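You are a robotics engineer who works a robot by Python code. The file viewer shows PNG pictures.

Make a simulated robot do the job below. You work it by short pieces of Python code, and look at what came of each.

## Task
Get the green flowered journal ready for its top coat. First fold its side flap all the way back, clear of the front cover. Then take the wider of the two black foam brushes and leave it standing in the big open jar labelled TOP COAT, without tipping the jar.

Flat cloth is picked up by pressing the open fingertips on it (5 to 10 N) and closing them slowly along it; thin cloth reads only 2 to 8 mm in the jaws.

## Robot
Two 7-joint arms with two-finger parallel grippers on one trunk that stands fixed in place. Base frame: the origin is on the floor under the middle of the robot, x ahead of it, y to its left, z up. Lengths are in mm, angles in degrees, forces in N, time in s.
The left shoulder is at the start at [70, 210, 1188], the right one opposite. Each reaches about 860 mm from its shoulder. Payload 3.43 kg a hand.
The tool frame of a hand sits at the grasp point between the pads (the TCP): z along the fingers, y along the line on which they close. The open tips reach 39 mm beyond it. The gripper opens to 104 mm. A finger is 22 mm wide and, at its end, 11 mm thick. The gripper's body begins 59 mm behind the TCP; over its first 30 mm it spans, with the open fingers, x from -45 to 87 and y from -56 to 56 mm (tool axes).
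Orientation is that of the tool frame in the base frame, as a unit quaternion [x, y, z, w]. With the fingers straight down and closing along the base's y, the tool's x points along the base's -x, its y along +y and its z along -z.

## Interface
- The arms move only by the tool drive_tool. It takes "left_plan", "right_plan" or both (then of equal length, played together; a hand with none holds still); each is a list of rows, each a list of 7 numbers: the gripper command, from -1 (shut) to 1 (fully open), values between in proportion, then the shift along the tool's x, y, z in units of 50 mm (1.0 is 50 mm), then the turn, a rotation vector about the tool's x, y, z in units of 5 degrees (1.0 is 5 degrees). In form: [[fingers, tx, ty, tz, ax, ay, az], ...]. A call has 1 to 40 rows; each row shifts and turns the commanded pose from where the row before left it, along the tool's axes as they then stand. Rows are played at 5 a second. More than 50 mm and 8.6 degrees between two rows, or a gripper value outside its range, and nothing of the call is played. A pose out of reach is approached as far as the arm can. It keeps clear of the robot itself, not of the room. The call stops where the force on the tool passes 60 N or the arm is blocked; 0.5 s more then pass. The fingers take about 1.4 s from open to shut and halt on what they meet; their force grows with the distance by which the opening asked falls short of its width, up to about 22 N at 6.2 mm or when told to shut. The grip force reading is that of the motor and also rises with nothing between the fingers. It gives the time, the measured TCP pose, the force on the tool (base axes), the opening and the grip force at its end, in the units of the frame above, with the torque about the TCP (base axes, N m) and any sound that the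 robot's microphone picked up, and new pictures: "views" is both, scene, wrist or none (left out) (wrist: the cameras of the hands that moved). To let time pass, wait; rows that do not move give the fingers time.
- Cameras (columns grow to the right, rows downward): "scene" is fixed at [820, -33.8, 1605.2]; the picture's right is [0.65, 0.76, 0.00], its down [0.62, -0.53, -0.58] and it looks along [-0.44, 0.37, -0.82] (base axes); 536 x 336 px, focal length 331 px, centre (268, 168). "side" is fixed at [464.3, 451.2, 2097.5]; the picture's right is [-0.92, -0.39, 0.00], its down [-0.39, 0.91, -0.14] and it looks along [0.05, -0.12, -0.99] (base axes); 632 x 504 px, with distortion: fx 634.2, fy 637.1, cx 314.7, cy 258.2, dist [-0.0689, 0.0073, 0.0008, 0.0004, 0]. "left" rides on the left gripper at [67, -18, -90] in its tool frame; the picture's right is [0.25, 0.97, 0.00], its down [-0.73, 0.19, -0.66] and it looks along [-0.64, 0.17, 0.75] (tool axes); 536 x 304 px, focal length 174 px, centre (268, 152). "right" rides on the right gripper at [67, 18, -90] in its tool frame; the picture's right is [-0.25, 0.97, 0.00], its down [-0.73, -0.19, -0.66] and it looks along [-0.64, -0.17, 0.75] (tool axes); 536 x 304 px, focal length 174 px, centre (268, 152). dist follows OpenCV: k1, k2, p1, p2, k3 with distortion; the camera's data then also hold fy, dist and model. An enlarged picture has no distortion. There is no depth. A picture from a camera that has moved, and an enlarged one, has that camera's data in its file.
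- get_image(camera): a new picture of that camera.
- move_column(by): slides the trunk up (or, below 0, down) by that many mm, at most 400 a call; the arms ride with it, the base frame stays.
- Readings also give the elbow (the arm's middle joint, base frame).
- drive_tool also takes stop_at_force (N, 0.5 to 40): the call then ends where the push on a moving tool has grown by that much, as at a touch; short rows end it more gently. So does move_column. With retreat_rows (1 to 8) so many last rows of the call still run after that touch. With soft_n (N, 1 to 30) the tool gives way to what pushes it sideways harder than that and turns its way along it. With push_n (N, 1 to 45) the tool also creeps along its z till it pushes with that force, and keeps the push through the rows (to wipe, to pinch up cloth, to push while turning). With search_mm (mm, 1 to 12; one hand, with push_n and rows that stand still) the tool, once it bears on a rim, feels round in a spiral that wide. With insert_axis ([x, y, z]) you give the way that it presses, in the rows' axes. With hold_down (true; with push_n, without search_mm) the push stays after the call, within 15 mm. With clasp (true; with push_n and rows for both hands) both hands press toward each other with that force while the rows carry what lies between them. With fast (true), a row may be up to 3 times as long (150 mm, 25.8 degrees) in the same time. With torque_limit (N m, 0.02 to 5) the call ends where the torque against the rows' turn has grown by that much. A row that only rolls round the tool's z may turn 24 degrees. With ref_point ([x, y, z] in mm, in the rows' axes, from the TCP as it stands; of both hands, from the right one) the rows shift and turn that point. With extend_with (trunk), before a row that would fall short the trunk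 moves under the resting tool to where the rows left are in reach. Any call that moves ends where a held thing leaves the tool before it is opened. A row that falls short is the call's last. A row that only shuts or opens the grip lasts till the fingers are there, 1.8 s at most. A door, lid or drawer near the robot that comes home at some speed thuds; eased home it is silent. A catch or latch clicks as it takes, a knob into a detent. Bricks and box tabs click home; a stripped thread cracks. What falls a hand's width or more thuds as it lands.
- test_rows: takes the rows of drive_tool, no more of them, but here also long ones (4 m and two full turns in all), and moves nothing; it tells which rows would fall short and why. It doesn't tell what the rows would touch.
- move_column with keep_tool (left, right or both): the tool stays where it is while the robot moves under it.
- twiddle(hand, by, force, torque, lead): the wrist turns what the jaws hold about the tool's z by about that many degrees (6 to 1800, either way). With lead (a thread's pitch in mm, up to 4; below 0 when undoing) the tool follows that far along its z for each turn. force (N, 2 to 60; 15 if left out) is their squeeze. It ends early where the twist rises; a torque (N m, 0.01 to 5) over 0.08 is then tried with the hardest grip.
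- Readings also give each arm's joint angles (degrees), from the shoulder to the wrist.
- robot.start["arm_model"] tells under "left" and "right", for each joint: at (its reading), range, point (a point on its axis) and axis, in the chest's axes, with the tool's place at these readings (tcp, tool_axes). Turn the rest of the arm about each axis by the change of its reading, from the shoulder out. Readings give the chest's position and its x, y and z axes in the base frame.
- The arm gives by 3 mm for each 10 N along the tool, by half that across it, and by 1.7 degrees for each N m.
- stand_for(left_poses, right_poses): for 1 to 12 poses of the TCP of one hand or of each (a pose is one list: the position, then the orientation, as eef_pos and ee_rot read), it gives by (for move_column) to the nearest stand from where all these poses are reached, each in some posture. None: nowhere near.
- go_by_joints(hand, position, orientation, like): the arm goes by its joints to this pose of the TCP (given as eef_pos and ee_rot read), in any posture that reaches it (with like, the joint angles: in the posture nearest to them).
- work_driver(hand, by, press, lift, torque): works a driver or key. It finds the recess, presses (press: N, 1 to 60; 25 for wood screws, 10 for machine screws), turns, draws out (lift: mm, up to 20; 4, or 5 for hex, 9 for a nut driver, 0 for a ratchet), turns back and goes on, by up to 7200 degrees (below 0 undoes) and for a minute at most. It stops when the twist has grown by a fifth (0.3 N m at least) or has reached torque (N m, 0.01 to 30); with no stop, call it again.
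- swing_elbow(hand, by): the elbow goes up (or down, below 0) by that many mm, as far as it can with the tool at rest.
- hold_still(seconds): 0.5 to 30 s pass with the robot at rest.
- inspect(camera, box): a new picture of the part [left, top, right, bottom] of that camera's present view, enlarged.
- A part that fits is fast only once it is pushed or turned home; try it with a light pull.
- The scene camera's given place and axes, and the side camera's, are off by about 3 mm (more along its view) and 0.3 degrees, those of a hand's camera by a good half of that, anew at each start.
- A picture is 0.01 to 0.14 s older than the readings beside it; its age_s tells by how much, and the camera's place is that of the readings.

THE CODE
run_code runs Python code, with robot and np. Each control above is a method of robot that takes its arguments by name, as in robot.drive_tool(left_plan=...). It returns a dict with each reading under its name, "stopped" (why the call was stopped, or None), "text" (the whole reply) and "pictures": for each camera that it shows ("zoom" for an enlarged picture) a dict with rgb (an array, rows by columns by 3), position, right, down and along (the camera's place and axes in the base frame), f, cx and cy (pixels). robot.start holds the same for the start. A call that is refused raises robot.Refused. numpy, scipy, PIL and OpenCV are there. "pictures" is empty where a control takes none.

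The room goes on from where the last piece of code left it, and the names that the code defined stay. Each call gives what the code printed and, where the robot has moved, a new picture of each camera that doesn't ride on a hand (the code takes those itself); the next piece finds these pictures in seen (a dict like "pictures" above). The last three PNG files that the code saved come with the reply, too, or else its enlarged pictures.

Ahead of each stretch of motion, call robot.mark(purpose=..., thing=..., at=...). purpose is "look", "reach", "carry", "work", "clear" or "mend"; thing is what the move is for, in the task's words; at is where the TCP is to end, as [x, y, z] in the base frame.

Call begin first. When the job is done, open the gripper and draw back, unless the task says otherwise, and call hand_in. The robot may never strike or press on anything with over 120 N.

Request:
begin()

```text
The code runs in /workdir/runs/start0.
time_s: 0.0
left_eef_pos: [333.4, 470.8, 1156.8]
left_ee_rot: [0.0, 1.0, 0.0, -0.001]
left_force: [0.3, 0.3, -0.3]
left_torque: [0.02, 0.04, 0.06]
left_finger_gap: 103.7
left_grasp_force: 0.1
left_joint angles: [3.3, 136.1, -1.3, 112.1, -71.4, 42.9, 117.6]
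left_elbow: [83.9, 456.6, 1444.7]
right_eef_pos: [371.3, 66.1, 1142.2]
right_ee_rot: [-0.001, 1.0, 0.0, 0.0]
right_force: [0.7, 0.5, -0.2]
right_torque: [0.04, 0.0, -0.02]
right_finger_gap: 104.0
right_grasp_force: 0.1
right_joint angles: [141.6, -1.2, -104.8, 105.7, -57.5, 44.8, -156.6]
right_elbow: [296.5, -173.2, 1460.6]
trunk travel left (down, up): [-683.0, 257.0]
chest position: [3.2, 3.0, 1187.5]
chest axes: [[1.0, 0.0, -0.0026], [0.0, 1.0, -0.0021], [0.0026, 0.0021, 1.0]]
at 0 s; pictures: scene, side
```

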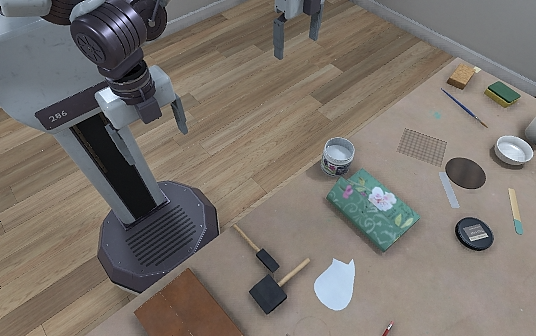

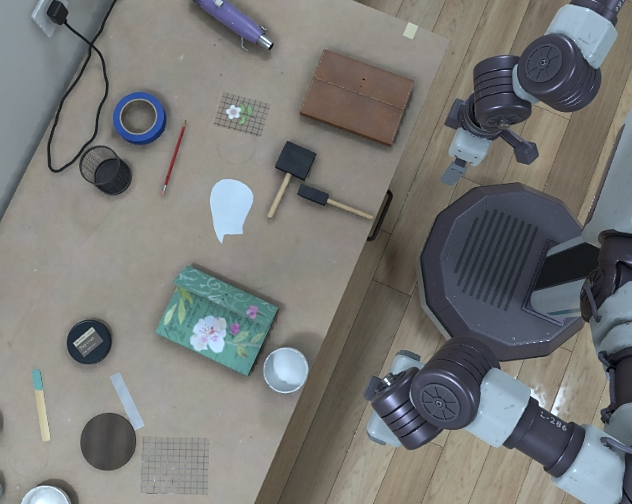

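```python
print(robot.start.keys())
for k,v in robot.start['pictures'].items():
    print(k,{a:b for a,b in v.items() if a!='rgb'})
print(robot.start['arm_model'])
z1=robot.inspect(camera='side',box=[140,245,320,405])
z2=robot.inspect(camera='scene',box=[305,125,435,260])
z3=robot.inspect(camera='side',box=[255,125,395,237])
print(z1['text'])
print({a:b for a,b in z1['pictures']['zoom'].items() if a!='rgb'})
```

```text
dict_keys(['stopped', 'text', 'time_s', 'left_eef_pos', 'left_ee_rot', 'left_force', 'left_torque', 'left_finger_gap', 'left_grasp_force', 'left_joint angles', 'left_elbow', 'right_eef_pos', 'right_ee_rot', 'right_force', 'right_torque', 'right_finger_gap', 'right_grasp_force', 'right_joint angles', 'right_elbow', 'trunk travel left (down, up)', 'chest position', 'chest axes', 'pictures', 'arm_model'])
scene {'position': array([ 820. ,  -33.8, 1605.2]), 'right': array([0.6499, 0.76  , 0.    ]), 'down': array([ 0.6211, -0.5311, -0.5763]), 'along': array([-0.438 ,  0.3745, -0.8172]), 'f': 331.1, 'cx': 268.0, 'cy': 168.0, 'age_s': 0.099}
right {'position': array([ 304. ,   83.8, 1231. ]), 'right': array([ 0.2512,  0.9679, -0.002 ]), 'down': array([ 0.7288, -0.1878,  0.6584]), 'along': array([ 0.6369, -0.1668, -0.7527]), 'f': 174.2, 'cx': 268.0, 'cy': 152.0, 'age_s': 0.05}
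left {'position': array([ 265.5,  451.4, 1246.1]), 'right': array([-2.516e-01,  9.679e-01, -1.000e-04]), 'down': array([0.7303, 0.1899, 0.6562]), 'along': array([ 0.6351,  0.165 , -0.7546]), 'f': 174.2, 'cx': 268.0, 'cy': 152.0, 'age_s': 0.045}
side {'position': array([ 464.3,  451.2, 2097.5]), 'right': array([-0.9191, -0.3939,  0.    ]), 'down': array([-0.3903,  0.9107, -0.135 ]), 'along': array([ 0.0532, -0.1241, -0.9908]), 'f': 634.2, 'cx': 314.7, 'cy': 258.2, 'fy': 637.1, 'dist': array([-0.0689,  0.0073,  0.0008,  0.0004,  0.    ]), 'model': 'radial', 'age_s': 0.048}
{'left': {'at': [3.32, 136.09, -1.35, 112.13, -71.4, 42.89, 117.55], 'range': [[-66.0, 170.0], [-23.0, 147.0], [-147.0, 147.0], [2.0, 144.0], [-84.0, 84.0], [-115.0, 115.0], [-172.0, 172.0]], 'point': [[66.9, 136.3, 0.7], [66.9, 207.0, 0.9], [62.2, 280.7, 77.6], [81.6, 453.2, 258.1], [302.0, 418.2, 227.4], [326.0, 464.0, 172.2], [326.3, 464.2, 117.2]], 'axis': [[0.0, -1.0, -0.0021], [0.9982, -0.0001, 0.0606], [0.0437, -0.692, -0.7206], [0.0186, 0.7217, -0.6919], [-0.3359, -0.6473, -0.6842], [-0.8866, 0.4625, -0.0023], [-0.0043, -0.0033, 1.0]], 'slides': [False, False, False, False, False, False, False], 'tcp': [326.9, 464.7, -27.3], 'tool_axes': [[-1.0, -0.0001, -0.0043], [-0.0001, 1.0, 0.0033], [0.0043, 0.0033, -1.0]]}, 'right': {'at': [141.56, -1.19, -104.8, 105.67, -57.54, 44.83, -156.64], 'range': [[-66.0, 170.0], [-23.0, 147.0], [-147.0, 147.0], [2.0, 144.0], [-84.0, 84.0], [-115.0, 115.0], [-172.0, 172.0]], 'point': [[66.9, -141.4, 0.1], [66.9, -212.1, 0.0], [132.9, -210.0, 83.6], [292.6, -176.0, 273.5], [315.3, 39.1, 210.7], [364.6, 60.5, 157.3], [364.8, 60.7, 102.3]], 'axis': [[0.0, -1.0, -0.0021], [0.7849, 0.0013, -0.6196], [0.6195, 0.0191, 0.7848], [-0.7621, 0.2542, 0.5954], [0.6473, 0.2795, 0.7092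], [-0.3974, 0.9177, 0.001], [0.0049, 0.0032, -1.0]], 'slides': [False, False, False, False, False, False, False], 'tcp': [365.5, 61.1, -42.2], 'tool_axes': [[-1.0, -0.0009, -0.0049], [-0.0009, 1.0, 0.0032], [0.0049, 0.0032, -1.0]]}}
3.14 times; it has an f, cx and cy of its own
{'position': array([ 464.3,  451.2, 2097.5]), 'right': array([-0.9191, -0.3939,  0.    ]), 'down': array([-0.3903,  0.9107, -0.135 ]), 'along': array([ 0.0532, -0.1241, -0.9908]), 'f': 1991.4, 'cx': 584.4, 'cy': 41.6, 'age_s': 0.048}
at 0 s; pictures: 002_zoom.png, 003_zoom.png, 004_zoom.png
```

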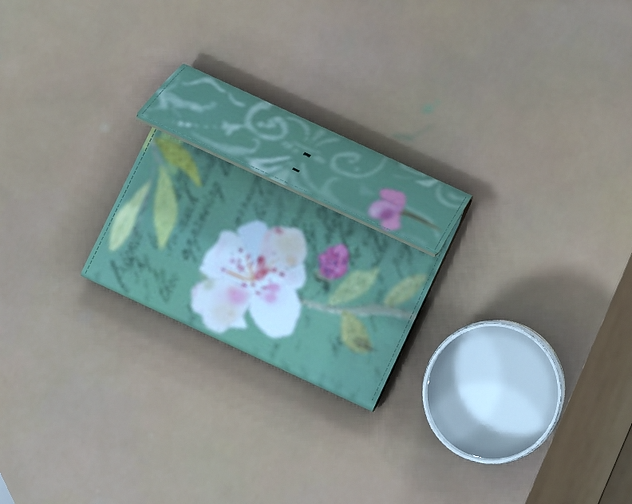

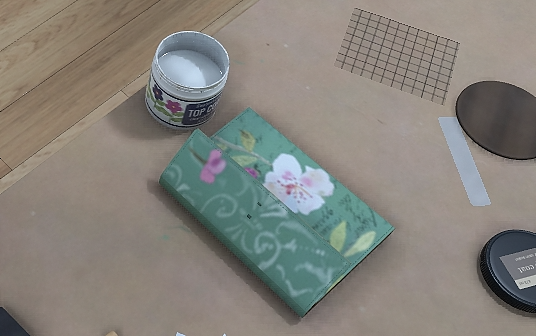

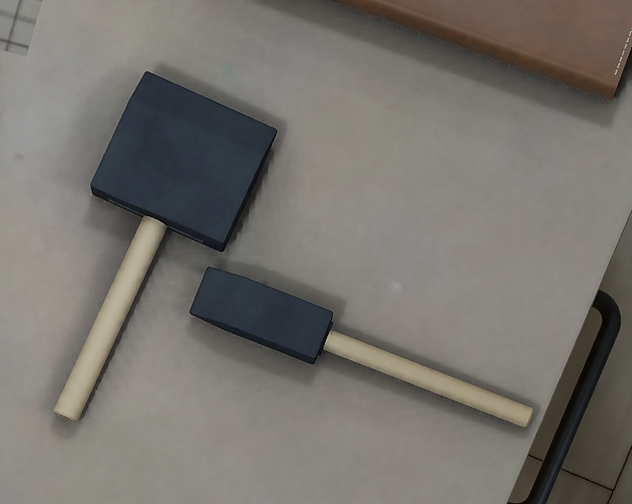

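```python
from PIL import Image
import cv2
from scipy.spatial.transform import Rotation as Rot
def save(p,name,s=1):
    im=Image.fromarray(p['rgb'].astype(np.uint8))
    if s!=1: im=im.resize((int(im.width*s),int(im.height*s)),Image.LANCZOS)
    im.save(name)
L0=robot.get_image(camera='left')['pictures']['left']
R0=robot.get_image(camera='right')['pictures']['right']
save(L0,'L0.png',2);save(R0,'R0.png',2)
Z1=z1['pictures']['zoom'];Z2=z2['pictures']['zoom'];Z3=z3['pictures']['zoom']
save(Z2,'Z2.png',2.5)
```

```text
at 0 s; pictures: L0.png, R0.png, Z2.png
```

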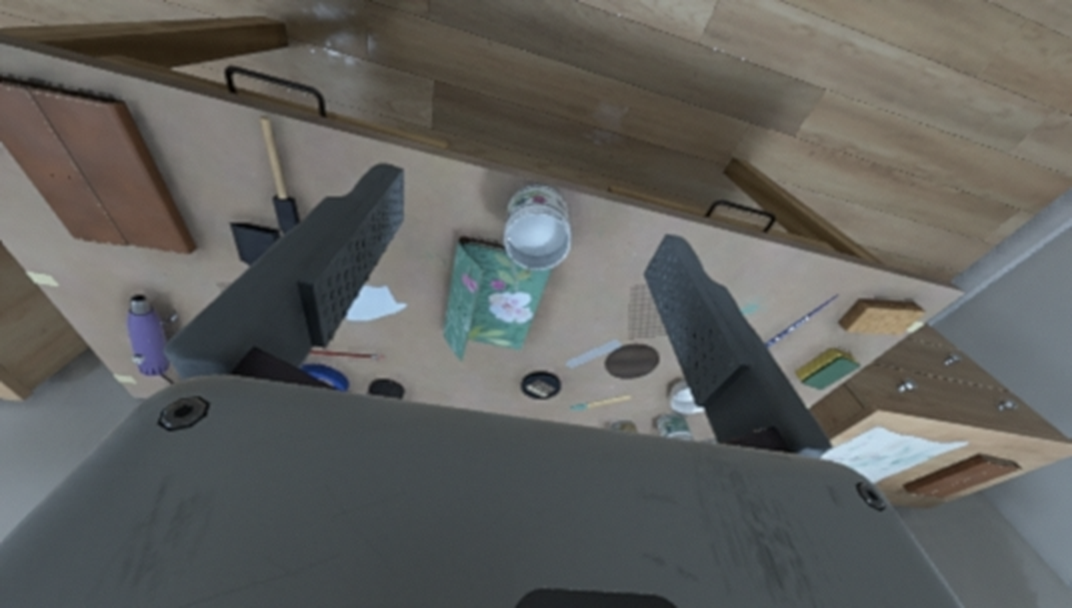

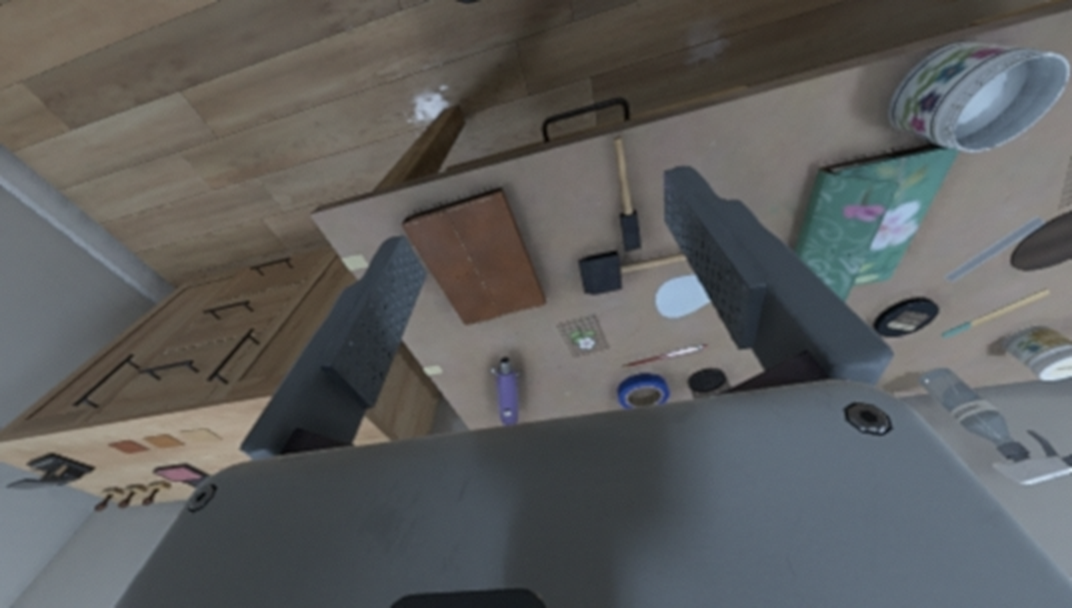

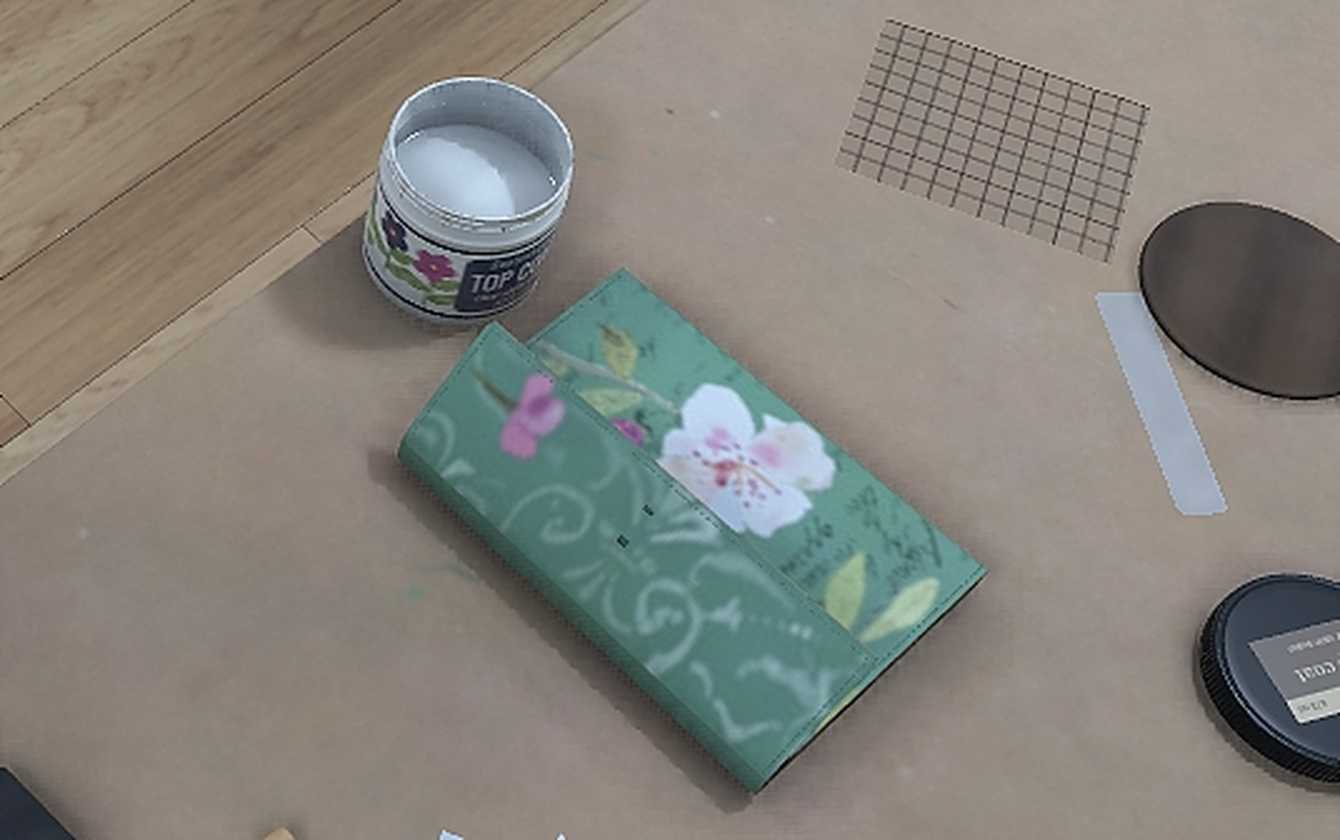

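```python
def zoom(cam,box,name=None,s=2):
    p=robot.inspect(camera=cam,box=box)['pictures']['zoom']
    if name: save(p,name,s)
    return p
ZL=zoom('left',[195,110,305,185],'ZL.png',2.5)
ZR=zoom('right',[385,60,495,160],'ZR.png',2.5)
ZS=zoom('scene',[320,160,430,258],'ZS.png',2.5)
```

```text
at 0 s; pictures: ZL.png, ZR.png, ZS.png
```

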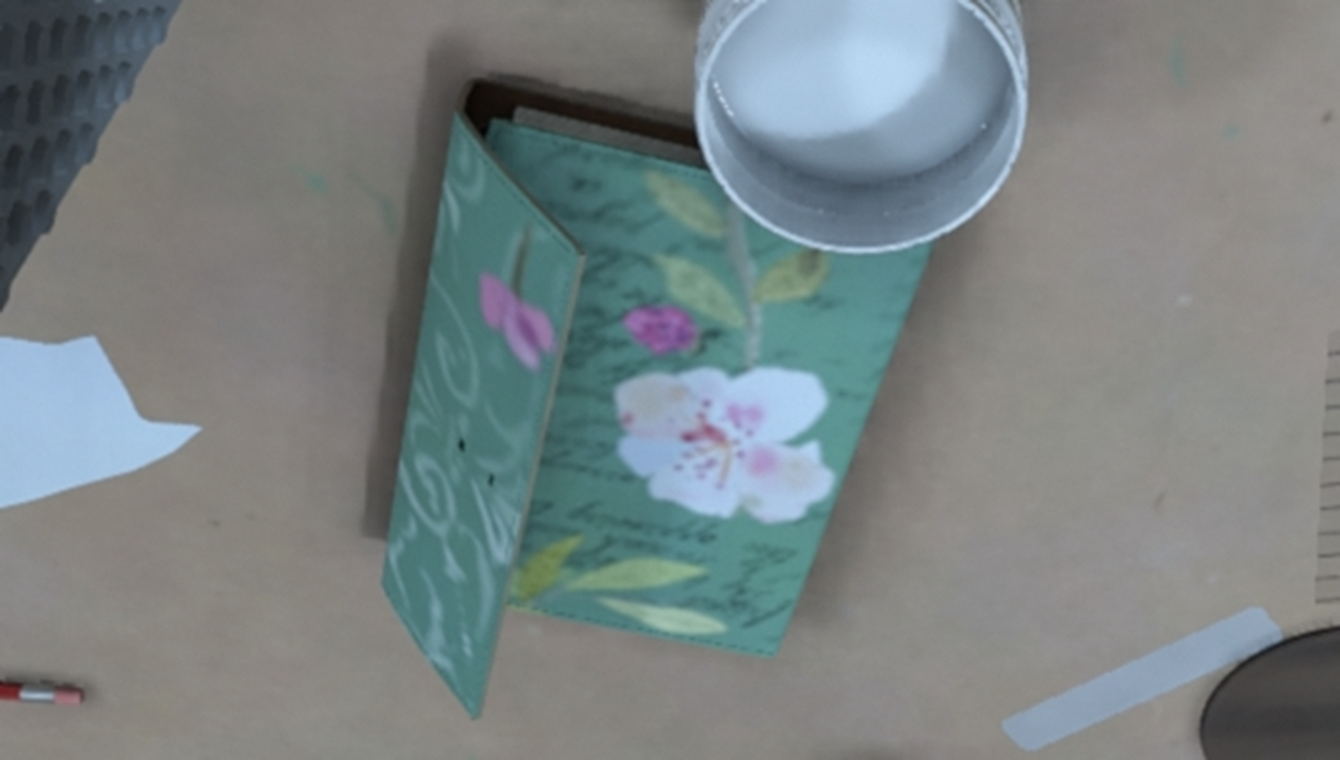

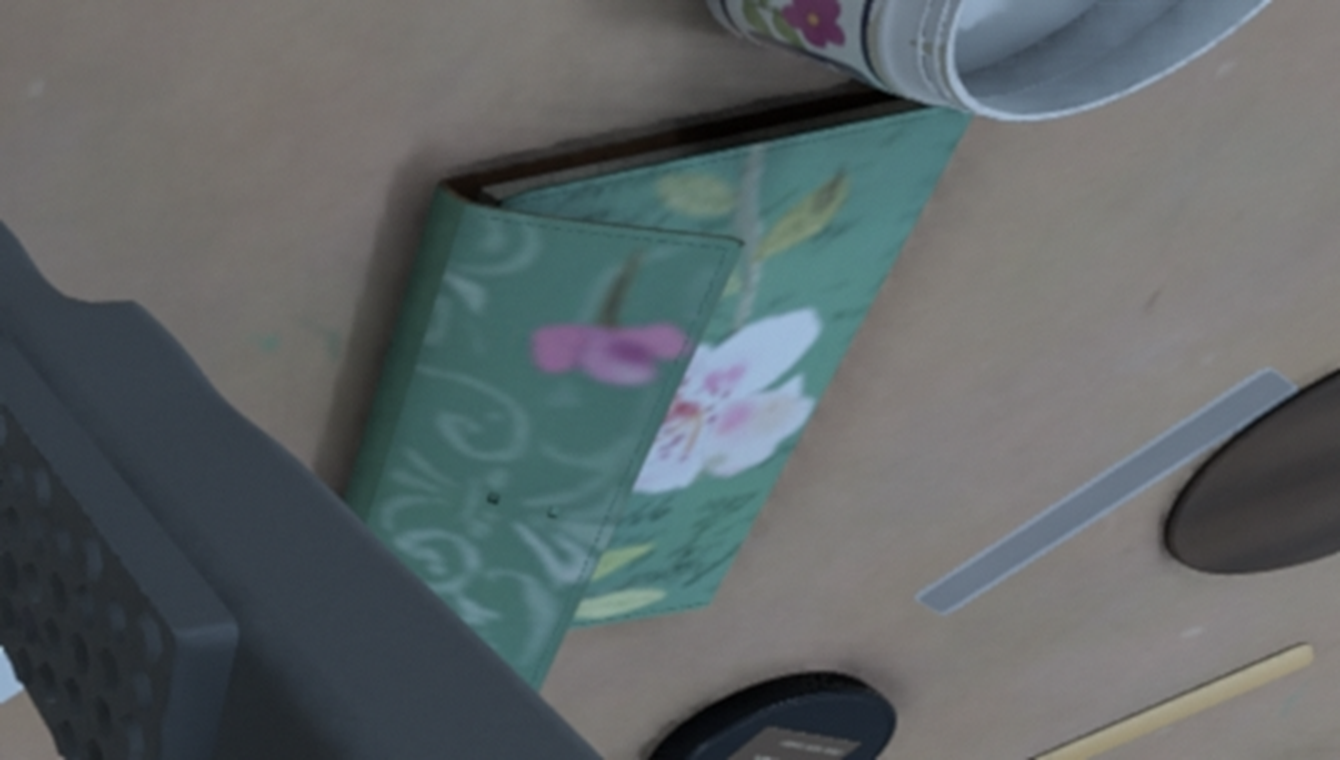

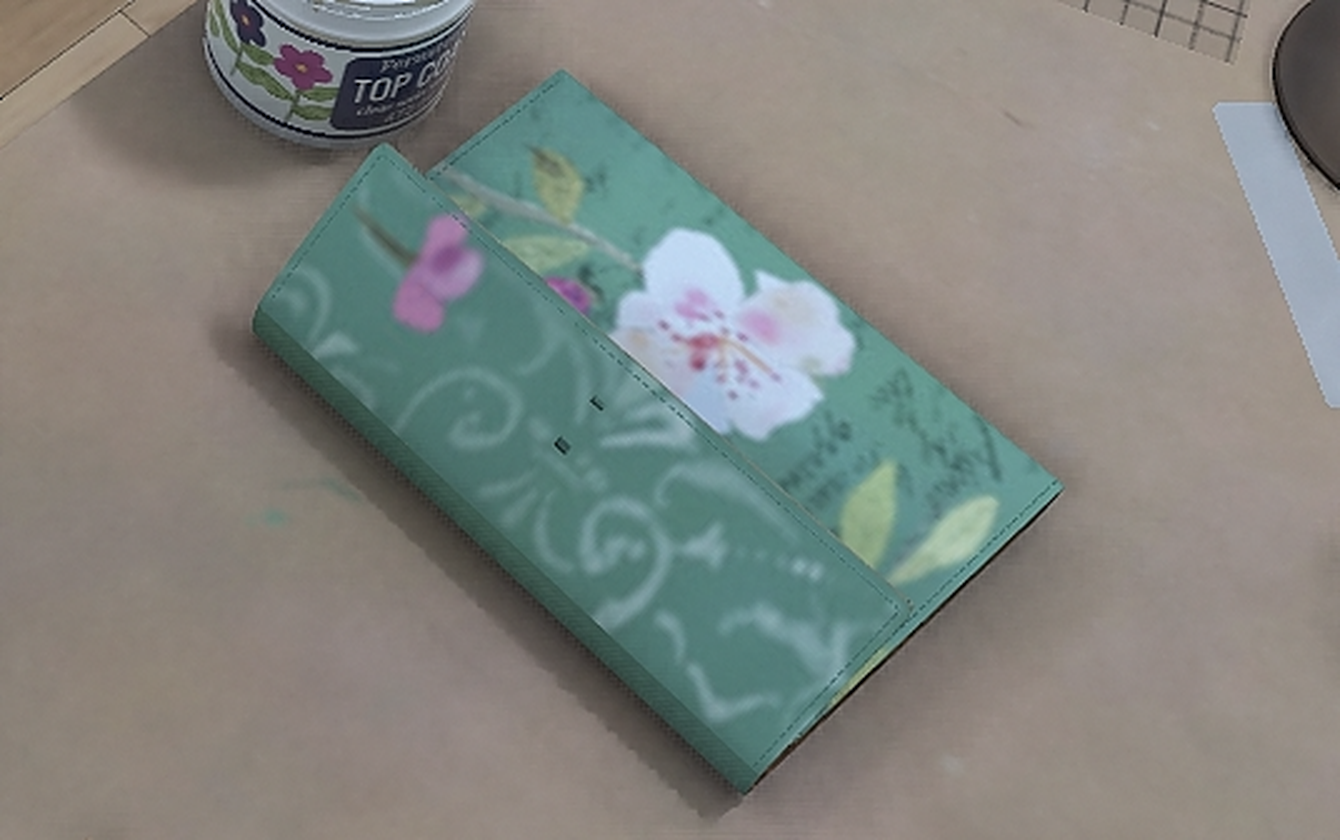

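```python
def ray(p,u,v,s=1):
    u=(u+0.5)/s-0.5 if s!=1 else u
    v=(v+0.5)/s-0.5 if s!=1 else v
    if 'dist' in p:
        K=np.array([[p['f'],0,p['cx']],[0,p['fy'],p['cy']],[0,0,1]])
        x,y=cv2.undistortPoints(np.array([[[u,v]]],float),K,np.array(p['dist']))[0,0]
    else:
        x=(u-p['cx'])/p['f'];y=(v-p['cy'])/p['f']
    d=np.array(p['along'])+x*np.array(p['right'])+y*np.array(p['down'])
    return np.array(p['position'],float),d/np.linalg.norm(d)
def tri(*rs):
    A=np.zeros((3,3));b=np.zeros(3)
    for o,d in rs:
        M=np.eye(3)-np.outer(d,d);A+=M;b+=M@o
    X=np.linalg.solve(A,b)
    return X.round(1),[round(float(np.linalg.norm(np.cross(X-o,d))),1) for o,d in rs]
def onz(r,z):
    o,d=r;return (o+d*(z-o[2])/d[2]).round(1)
def proj(p,X,s=1):
    v=np.array(X,float)-p['position'];z=v@p['along']
    x=v@p['right']/z;y=v@p['down']/z
    if 'dist' in p:
        k1,k2,p1,p2,k3=p['dist'];r2=x*x+y*y;k=1+k1*r2+k2*r2*r2
        x,y=x*k+2*p1*x*y+p2*(r2+2*x*x),y*k+p1*(r2+2*y*y)+2*p2*x*y
    return (np.array([p['cx']+p['f']*x,p['cy']+p.get('fy',p['f'])*y])+0.5)*s-0.5
print('flap tip near',tri(ray(Z1,436,257),ray(ZL,583,254,2.5),ray(ZR,742,241,2.5),ray(ZS,384,143,2.5)))
print('flap tip far',tri(ray(Z1,136,117),ray(ZL,477,717,2.5),ray(ZS,912,611,2.5)))
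print('flap hinge near',tri(ray(Z1,471,197),ray(ZL,456,113,2.5),ray(ZR,469,204,2.5),ray(ZS,260,303,2.5)))
print('flap hinge far',tri(ray(Z1,181,65),ray(ZL,383,586,2.5),ray(ZS,757,771,2.5)))
print('wall bottom near',tri(ray(ZL,472,81,2.5),ray(ZR,440,184,2.5),ray(ZS,254,328,2.5)))
print('cover spine far',tri(ray(Z1,81,274),ray(ZL,776,657,2.5),ray(ZR,708,607,2.5),ray(ZS,1063,487,2.5)))
print('cover spine near',tri(ray(Z1,373,410),ray(ZS,563,69,2.5)))
print('hole1',tri(ray(Z1,306,154),ray(ZL,461,444,2.5),ray(ZR,493,498,2.5),ray(ZS,562,445,2.5)))
print('hole2',tri(ray(Z1,296,170),ray(ZL,491,480,2.5),ray(ZR,552,512,2.5),ray(ZS,597,403,2.5)))
print('flower',tri(ray(Z1,262,272),ray(ZL,716,437,2.5),ray(ZS,707,345,2.5)))
print('table green spot',tri(ray(Z1,428,108),ray(ZL,317,183,2.5),ray(ZR,267,343,2.5),ray(ZS,274,517,2.5)))
print('table white spot',tri(ray(ZL,1184,300,2.5),ray(ZR,1226,68,2.5),ray(Z2,768,218,2.5)))
print('strip corner',tri(ray(ZL,1260,606,2.5),ray(ZR,1270,369,2.5),ray(Z2,1096,294,2.5)))
ZB=zoom('scene',[225,215,325,320],'ZB.png',2.5)
ZBR=zoom('right',[275,60,365,160],'ZBR.png',2.5)
ZJ=zoom('side',[245,330,335,410],'ZJ.png',2)
```

```text
flap tip near (array([564.8, 452.8, 836.2]), [3.3, 2.9, 3.7, 2.5])
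flap tip far (array([774.7, 447.7, 839.3]), [2.4, 2.6, 0.6])
flap hinge near (array([563.1, 407.7, 781.7]), [3.3, 2.9, 3.6, 2.4])
flap hinge far (array([773.9, 403.8, 786. ]), [3.1, 2.5, 0.8])
wall bottom near (array([562.7, 407.5, 764.5]), [0.9, 3.1, 3.1])
cover spine far (array([778.7, 555.2, 780.8]), [2.9, 2.4, 3.7, 2.2])
cover spine near (array([565.7, 562.6, 781.4]), [0.5, 0.5])
hole1 (array([669.6, 425.8, 811.5]), [2.8, 2.6, 3.5, 2.7])
hole2 (array([669.6, 437.6, 825. ]), [3.0, 2.7, 3.7, 2.5])
flower (array([669.7, 508.7, 785.5]), [1.6, 1.5, 0.8])
table green spot (array([615.4, 363.9, 759.5]), [2.8, 2.3, 4.0, 2.6])
table white spot (array([587.8, 652.6, 761.7]), [1.2, 3.4, 3.2])
strip corner (array([722.7, 738.3, 762. ]), [1.1, 3.0, 3.0])
at 0 s; pictures: ZB.png, ZBR.png, ZJ.png
```

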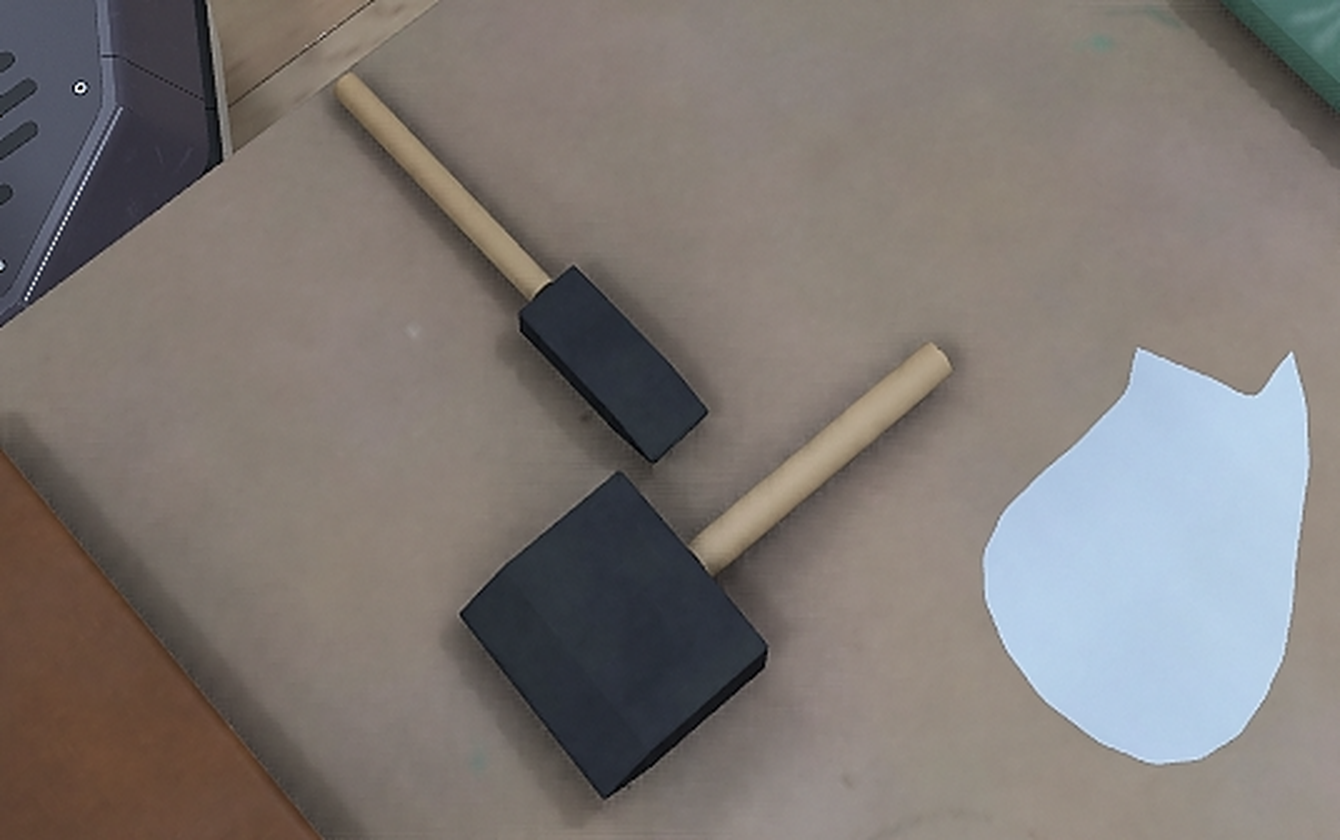

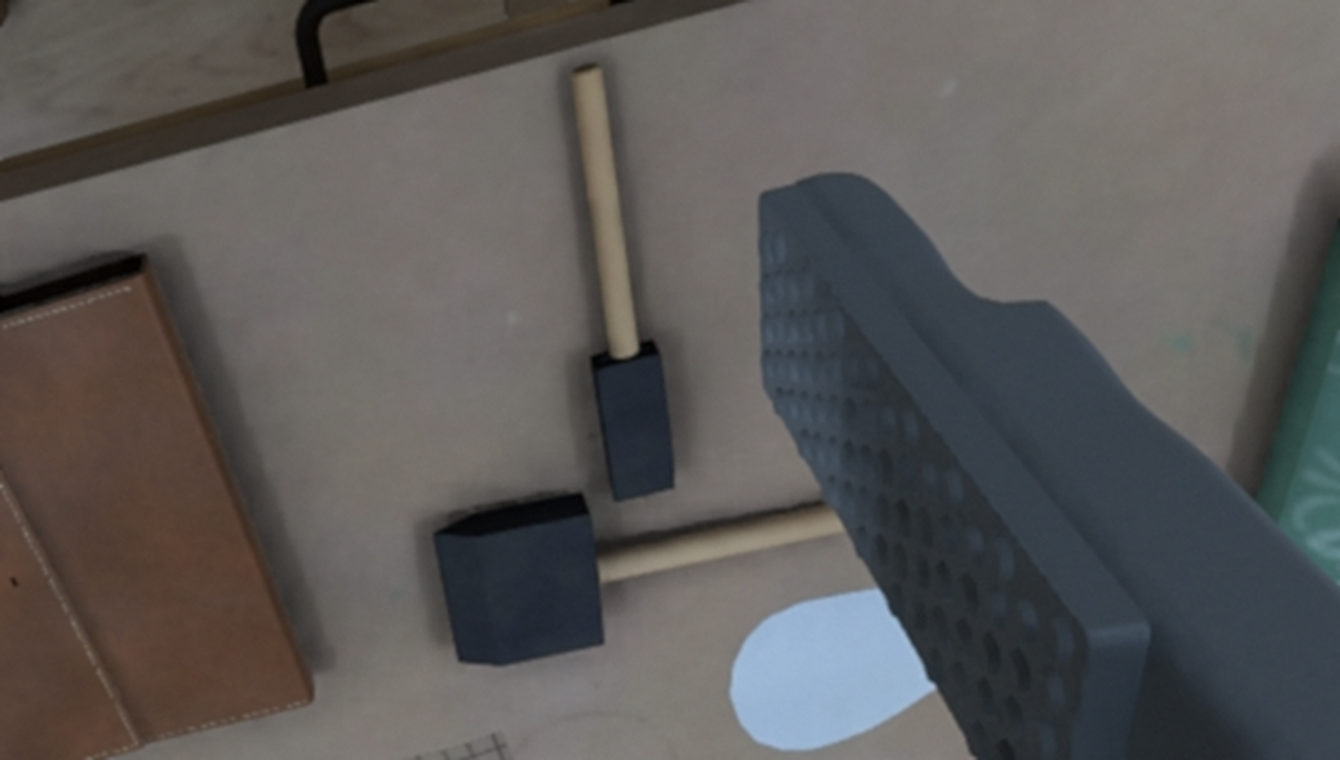

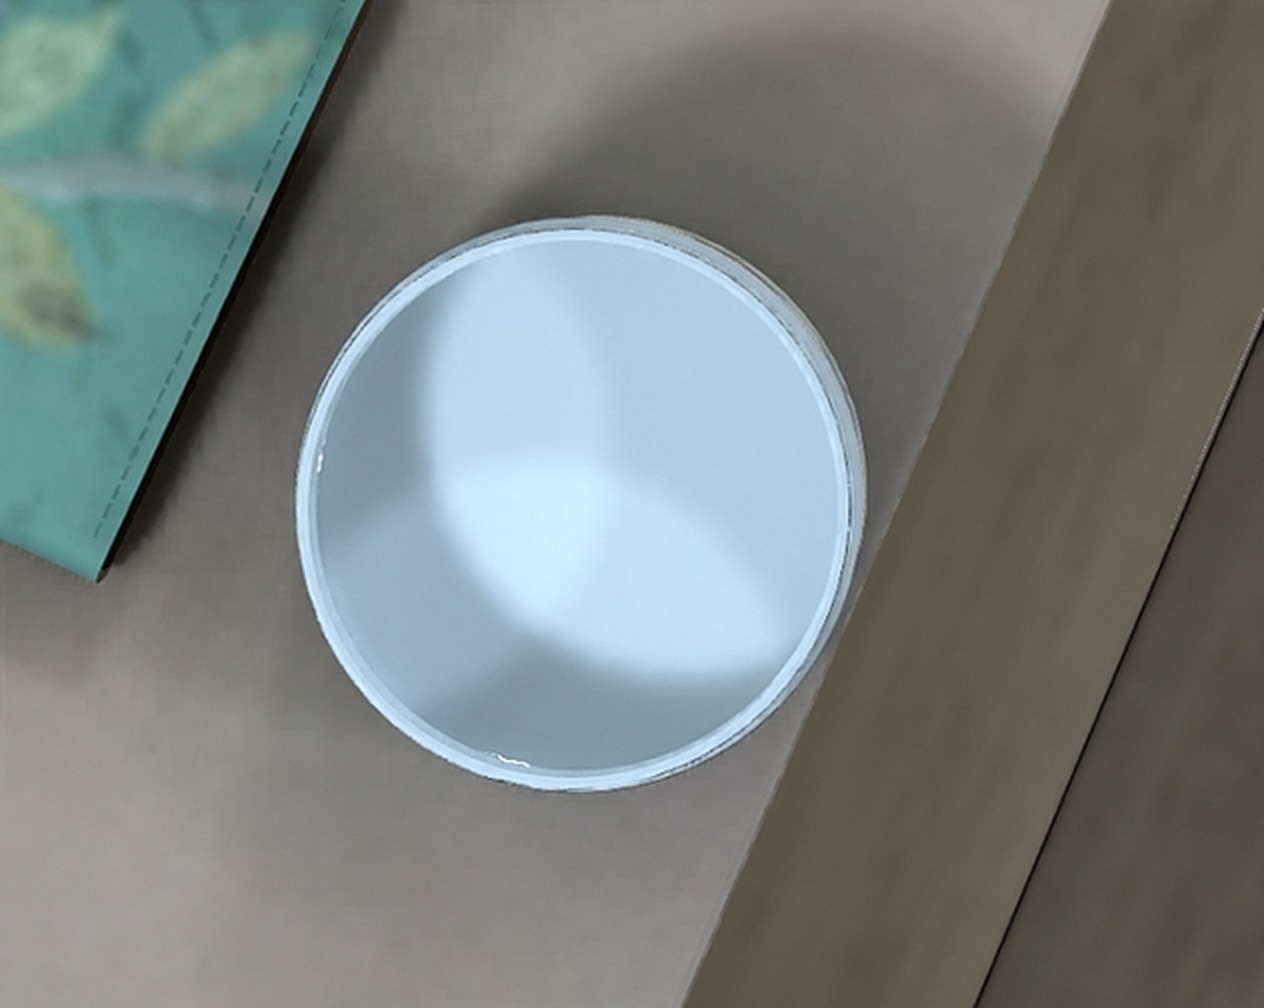

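```python
print('handle end',tri(ray(Z3,66,416),ray(ZB,943,355,2.5)))
print('handle root',tri(ray(Z3,155,221),ray(ZB,703,563,2.5),ray(ZBR,599,566,2.5)))
print('tip corner near',tri(ray(Z3,277,130),ray(ZB,460,613,2.5),ray(ZBR,436,534,2.5)))
print('tip corner far',tri(ray(Z3,147,71),ray(ZB,604,798,2.5),ray(ZBR,459,660,2.5)))
print('root corner near top',tri(ray(Z3,225,243),ray(ZB,620,471,2.5),ray(ZBR,589,514,2.5)))
print('root corner far top',tri(ray(Z3,91,185),ray(ZB,767,647,2.5),ray(ZBR,604,644,2.5)))
print('small tip corners',tri(ray(Z3,190,314),ray(ZB,708,411,2.5),ray(ZBR,675,488,2.5)),tri(ray(Z3,208,267),ray(ZB,655,462,2.5),ray(ZBR,615,501,2.5)))
print('small root corner',tri(ray(Z3,314,361),ray(ZB,574,266,2.5),ray(ZBR,660,353,2.5)))
print('table spot',tri(ray(Z3,396,287),ray(ZB,413,331,2.5),ray(ZBR,513,318,2.5)))
from scipy.optimize import least_squares
rimJ=[(580,230),(850,510),(575,786),(299,500),(770,312),(770,706),(378,702),(385,308)]
rim2=[(470,77),(574,160),(490,222),(386,140),(410,96),(545,103),(550,204),(415,197)]
rimL=[(697,105),(865,251),(1027,95),(745,203),(985,200)]
def fitcirc(obs,x0):
    def f(x):
        r=[]
        for p,s,pts in obs:
            for u,v in pts:
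                o,d=ray(p,u,v,s);X=o+d*(x[2]-o[2])/d[2]
                r.append(np.hypot(X[0]-x[0],X[1]-x[1])-x[3])
        return r
    s=least_squares(f,x0);return s.x.round(1),np.round(s.fun,1)
print(fitcirc([(ZJ,2,rimJ),(Z2,2.5,rim2),(ZL,2.5,rimL)],[500,520,850,43]))
print(fitcirc([(ZJ,2,rimJ),(Z2,2.5,rim2)],[500,520,850,43]))
ZJ2=zoom('scene',[305,128,375,184],'ZJ2.png',2.5)
ZJR=zoom('right',[430,10,536,85],'ZJR.png',2.5)
ZO=zoom('left',[290,175,380,230],'ZO.png',2)
```

```text
handle end (array([659.6, 242.4, 767.5]), [0.6, 0.6])
handle root (array([658.6, 137.3, 766.1]), [0.5, 2.8, 3.2])
tip corner near (array([622.2,  72.1, 768.6]), [1.7, 1.0, 2.7])
tip corner far (array([691.2,  70.7, 770.2]), [1.4, 1.6, 2.9])
root corner near top (array([622.8, 135.1, 776.1]), [1.9, 1.9, 3.6])
root corner far top (array([692.1, 134.4, 776.9]), [1.7, 1.7, 3.3])
small tip corners (array([625. , 171.2, 767.3]), [2.1, 1.6, 3.6]) (array([626. , 147.1, 766.9]), [1.6, 2.1, 3.6])
small root corner (array([561.3, 169.1, 770.1]), [2.5, 1.8, 4.0])
table spot (array([539.9, 117.8, 757.9]), [2.3, 1.4, 3.4])
(array([497.1, 516.7, 847.3,  42.9]), array([-2.1, -1.6,  1.1,  1.1, -2.6,  0.2,  1.5, -0.6,  1.1,  0.6, -0. ,
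        1.2,  0.8,  1.2,  0.1,  1.3,  2.7, -0.6, -2.6,  0.3, -3.1]))
(array([496.8, 518.2, 846.2,  43.1]), array([-0.9, -1.5, -0.5,  0.6, -1.6, -0.8,  0. , -0. ,  0.7, -0.2,  0. ,
        1.6,  0.9,  0.4, -0.4,  1.7]))
at 0 s; pictures: ZJ2.png, ZJR.png, ZO.png
```

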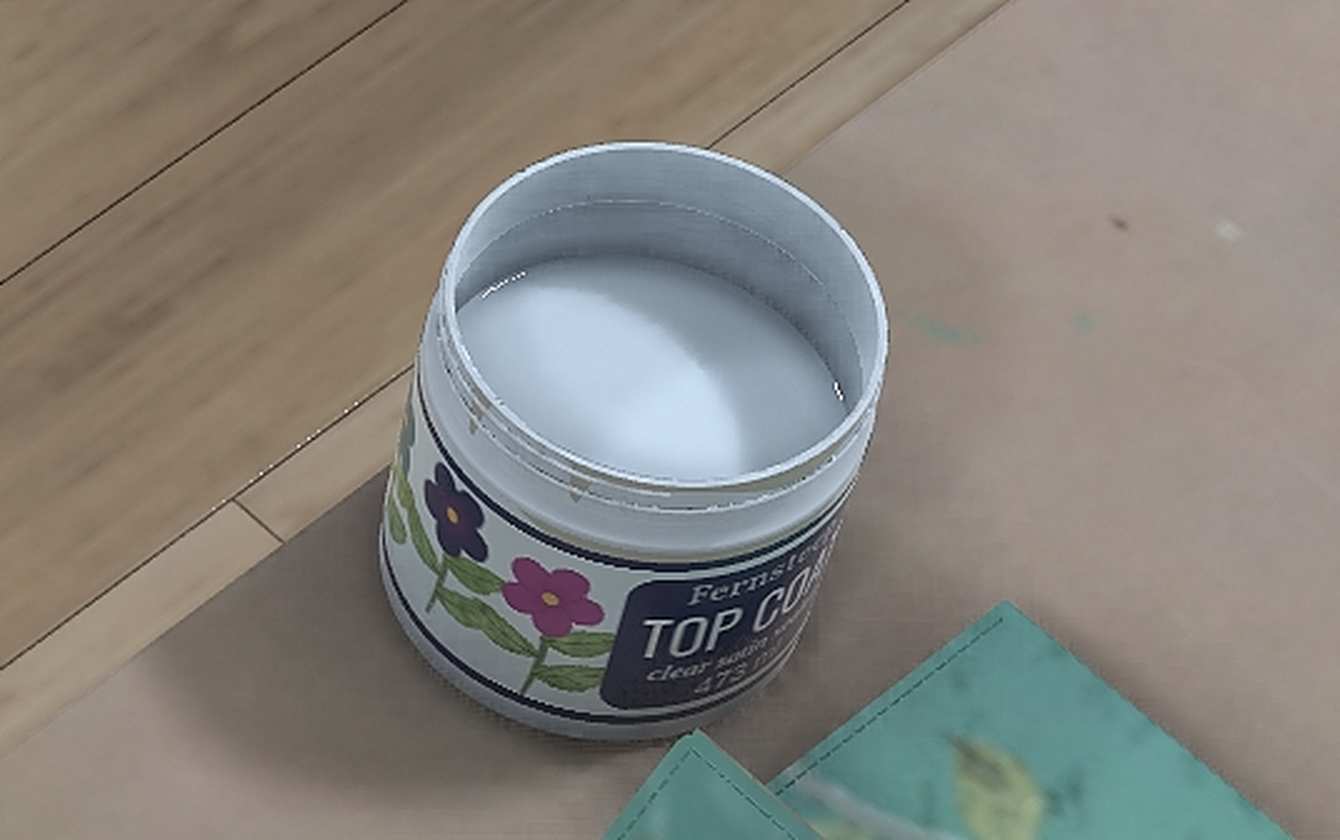

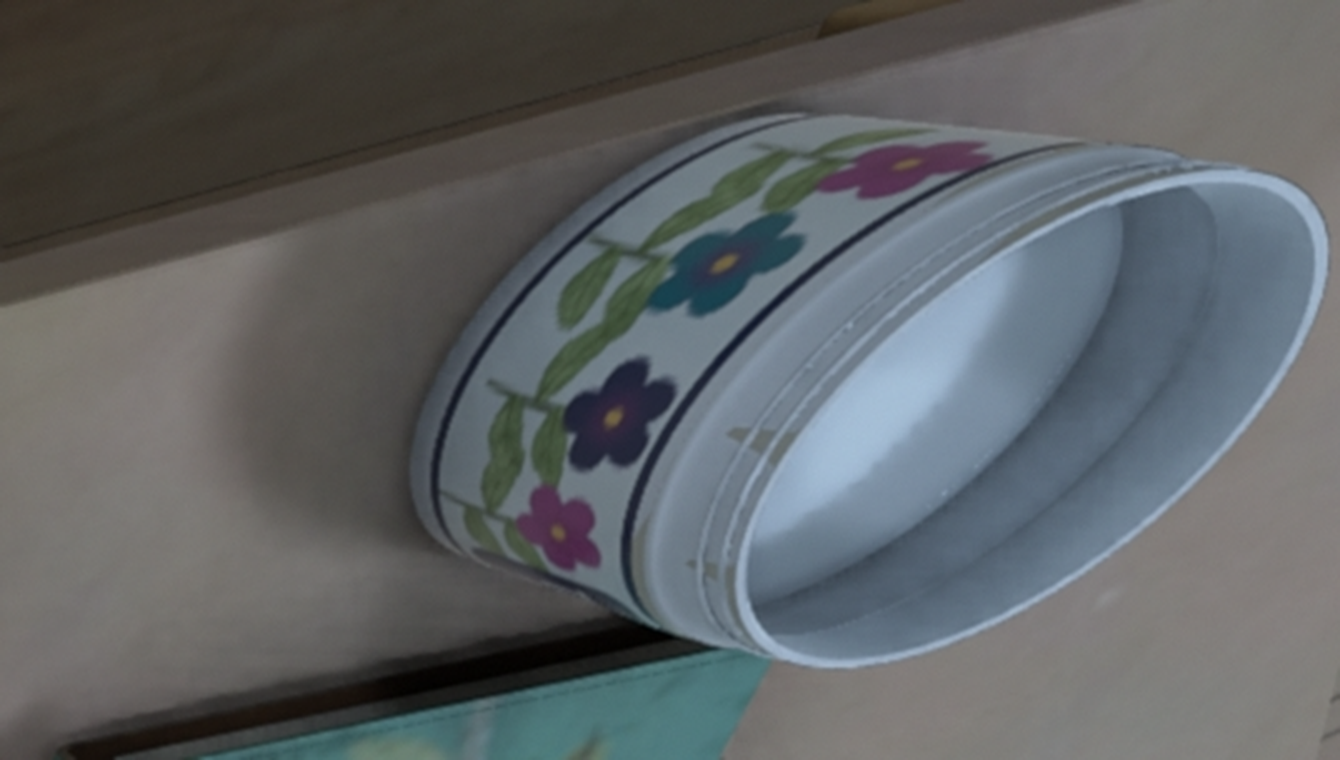

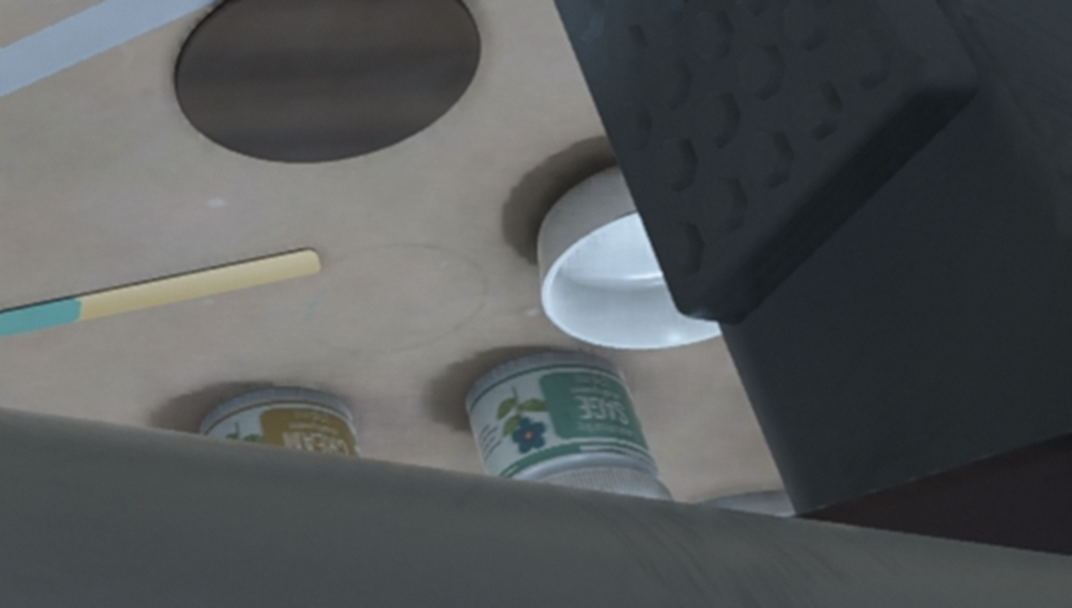

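```python
AM=robot.start['arm_model']['left']
def fk(q,chest=np.array([3.2,3,1187.5]),full=False):
    R=np.eye(3);t=np.zeros(3);pts=[]
    for i in range(7):
        a=np.array(AM['axis'][i]);a/=np.linalg.norm(a);p=np.array(AM['point'][i])
        pts.append(R@p+t+chest)
        Ri=Rot.from_rotvec(a*np.radians(q[i]-AM['at'][i])).as_matrix()
        t=R@(p-Ri@p)+t;R=R@Ri
    P=R@np.array(AM['tcp'])+t+chest;RR=R@np.array(AM['tool_axes']).T
    return (P,RR,pts) if full else (P,RR)
rng=np.array(AM['range'])
def ik(P,R,q0,chest=np.array([3.2,3,1187.5]),w=0.02):
    q0=np.clip(q0,rng[:,0]+1,rng[:,1]-1)
    def f(q):
        p,r=fk(q,chest)
        return np.r_[p-P,200*Rot.from_matrix(r@R.T).as_rotvec(),w*(q-q0)]
    s=least_squares(f,q0,bounds=(rng[:,0],rng[:,1]))
    return s.x,np.linalg.norm(s.fun[:6])
q=np.array(AM['at'])
for e in [2,10,20,40,60,80,112]:
    out=[]
    for q5 in [-80,-40,0,40,80]:
        qq=q.copy();qq[3]=e;qq[4]=q5
        P,R,pts=fk(qq,full=True);out.append(round(np.linalg.norm(pts[5]-pts[1])))
    print(e,out)
Rdown=np.array([[-1,0,0],[0,1,0],[0,0,-1.]])
def RZ(a):return Rot.from_euler('z',a,degrees=True).as_matrix()
def RX(a):return Rot.from_euler('x',a,degrees=True).as_matrix()
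def RY(a):return Rot.from_euler('y',a,degrees=True).as_matrix()
def pose(P,R):return list(map(float,P))+list(map(float,Rot.from_matrix(R).as_quat()))
Rb=RZ(-90)@Rdown
cands={}
for tilt in [0,20,30,40]:
    R=RX(-tilt)@Rb
    cands['brush%d'%tilt]=(np.array([659,215,767])-28*R[:,2],R)
    for yaw in [0,-45]:
        R2=RZ(yaw)@RX(90)@R
        cands['jar%d_%d'%(tilt,yaw)]=(np.array([497,517,910])-28*R2[:,2],R2)
for tilt in [0,20]:
    for lean in [0,15,30]:
        R=RX(-tilt)@RY(-lean)@Rb
        cands['flap%d_%d'%(tilt,lean)]=(np.array([660,470,810])-39*R[:,2],R)
for k,(P,R) in cands.items():
    r=robot.stand_for(left_poses=[pose(P,R)])
    qq,e=ik(P,R,q,np.array([3.2,3,1187.5-150]))
    print(k,P.round(),r['text'][:100].replace('\n',' '),'|',qq.round(),round(e,1))
a=zoom('scene',[60,20,220,180],'g1.png',2)
a=zoom('side',[420,30,580,200],'g2.png',1.5)
a=zoom('side',[345,320,525,470],'g3.png',1.5)
```

```text
2 [597, 639, 655, 639, 597]
10 [599, 641, 657, 641, 599]
20 [598, 639, 655, 639, 598]
40 [583, 621, 635, 621, 583]
60 [551, 584, 597, 584, 551]
80 [503, 531, 541, 531, 503]
112 [400, 413, 418, 413, 400]
brush0 [659. 215. 795.] by: -200.0 | [-66. 147.  49.  85. -48.  18.  56.] 74.7
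jar0_0 [497. 489. 910.] by: 0.0 | [-52. 147.  18. 107. -84. -29.  55.] 118.4
jar0_-45 [477. 497. 910.] by: 0.0 | [-51. 147.   2. 128. -84. -73.  65.] 52.0
brush20 [659. 225. 793.] by: -200.0 | [-66. 147.  39.  78. -29.  35.  60.] 47.8
jar20_0 [497. 491. 920.] by: 0.0 | [-48. 147.  22. 107. -84. -16.  54.] 67.2
jar20_-45 [478. 498. 920.] by: 0.0 | [-44. 147.   7. 133. -77. -58.  54.] 0.0
brush30 [659. 229. 791.] by: -200.0 | [-66. 147.  31.  76. -13.  42.  67.] 42.2
jar30_0 [497. 493. 924.] by: 0.0 | [-47. 147.  24. 105. -84. -10.  51.] 42.0
jar30_-45 [480. 500. 924.] by: 0.0 | [-31. 141.   4. 130. -58. -44.  25.] 0.0
brush40 [659. 233. 788.] by: -200.0 | [-66. 147.  23.  75.   4.  45.  76.] 46.0
jar40_0 [497. 496. 928.] by: 0.0 | [-46. 147.  26. 100. -84.  -3.  47.] 18.0
jar40_-45 [482. 502. 928.] by: 0.0 | [-24. 139.   2. 125. -50. -29.  12.] 0.0
flap0_0 [660. 470. 849.] by: None | [-66. 147.  29.  49. -54.  43.  23.] 38.0
flap0_15 [650. 470. 848.] by: -100.0 | [-59. 147.  14.  61. -29.  40.  42.] 0.0
flap0_30 [640. 470. 844.] by: -100.0 | [-50. 141.   6.  81. -13.  17.  48.] 0.0
flap20_0 [660. 483. 847.] by: None | [-66. 146.   4.  44.   0.  69.  62.] 38.4
flap20_15 [650. 483. 845.] by: None | [-66. 141.   9.  47.   2.  61.  61.] 2.8
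flap20_30 [640. 482. 842.] by: -200.0 | [-57. 131.  13.  68.  -4.  36.  52.] 0.0
at 0 s; pictures: scene, side, g1.png, g2.png, g3.png
```

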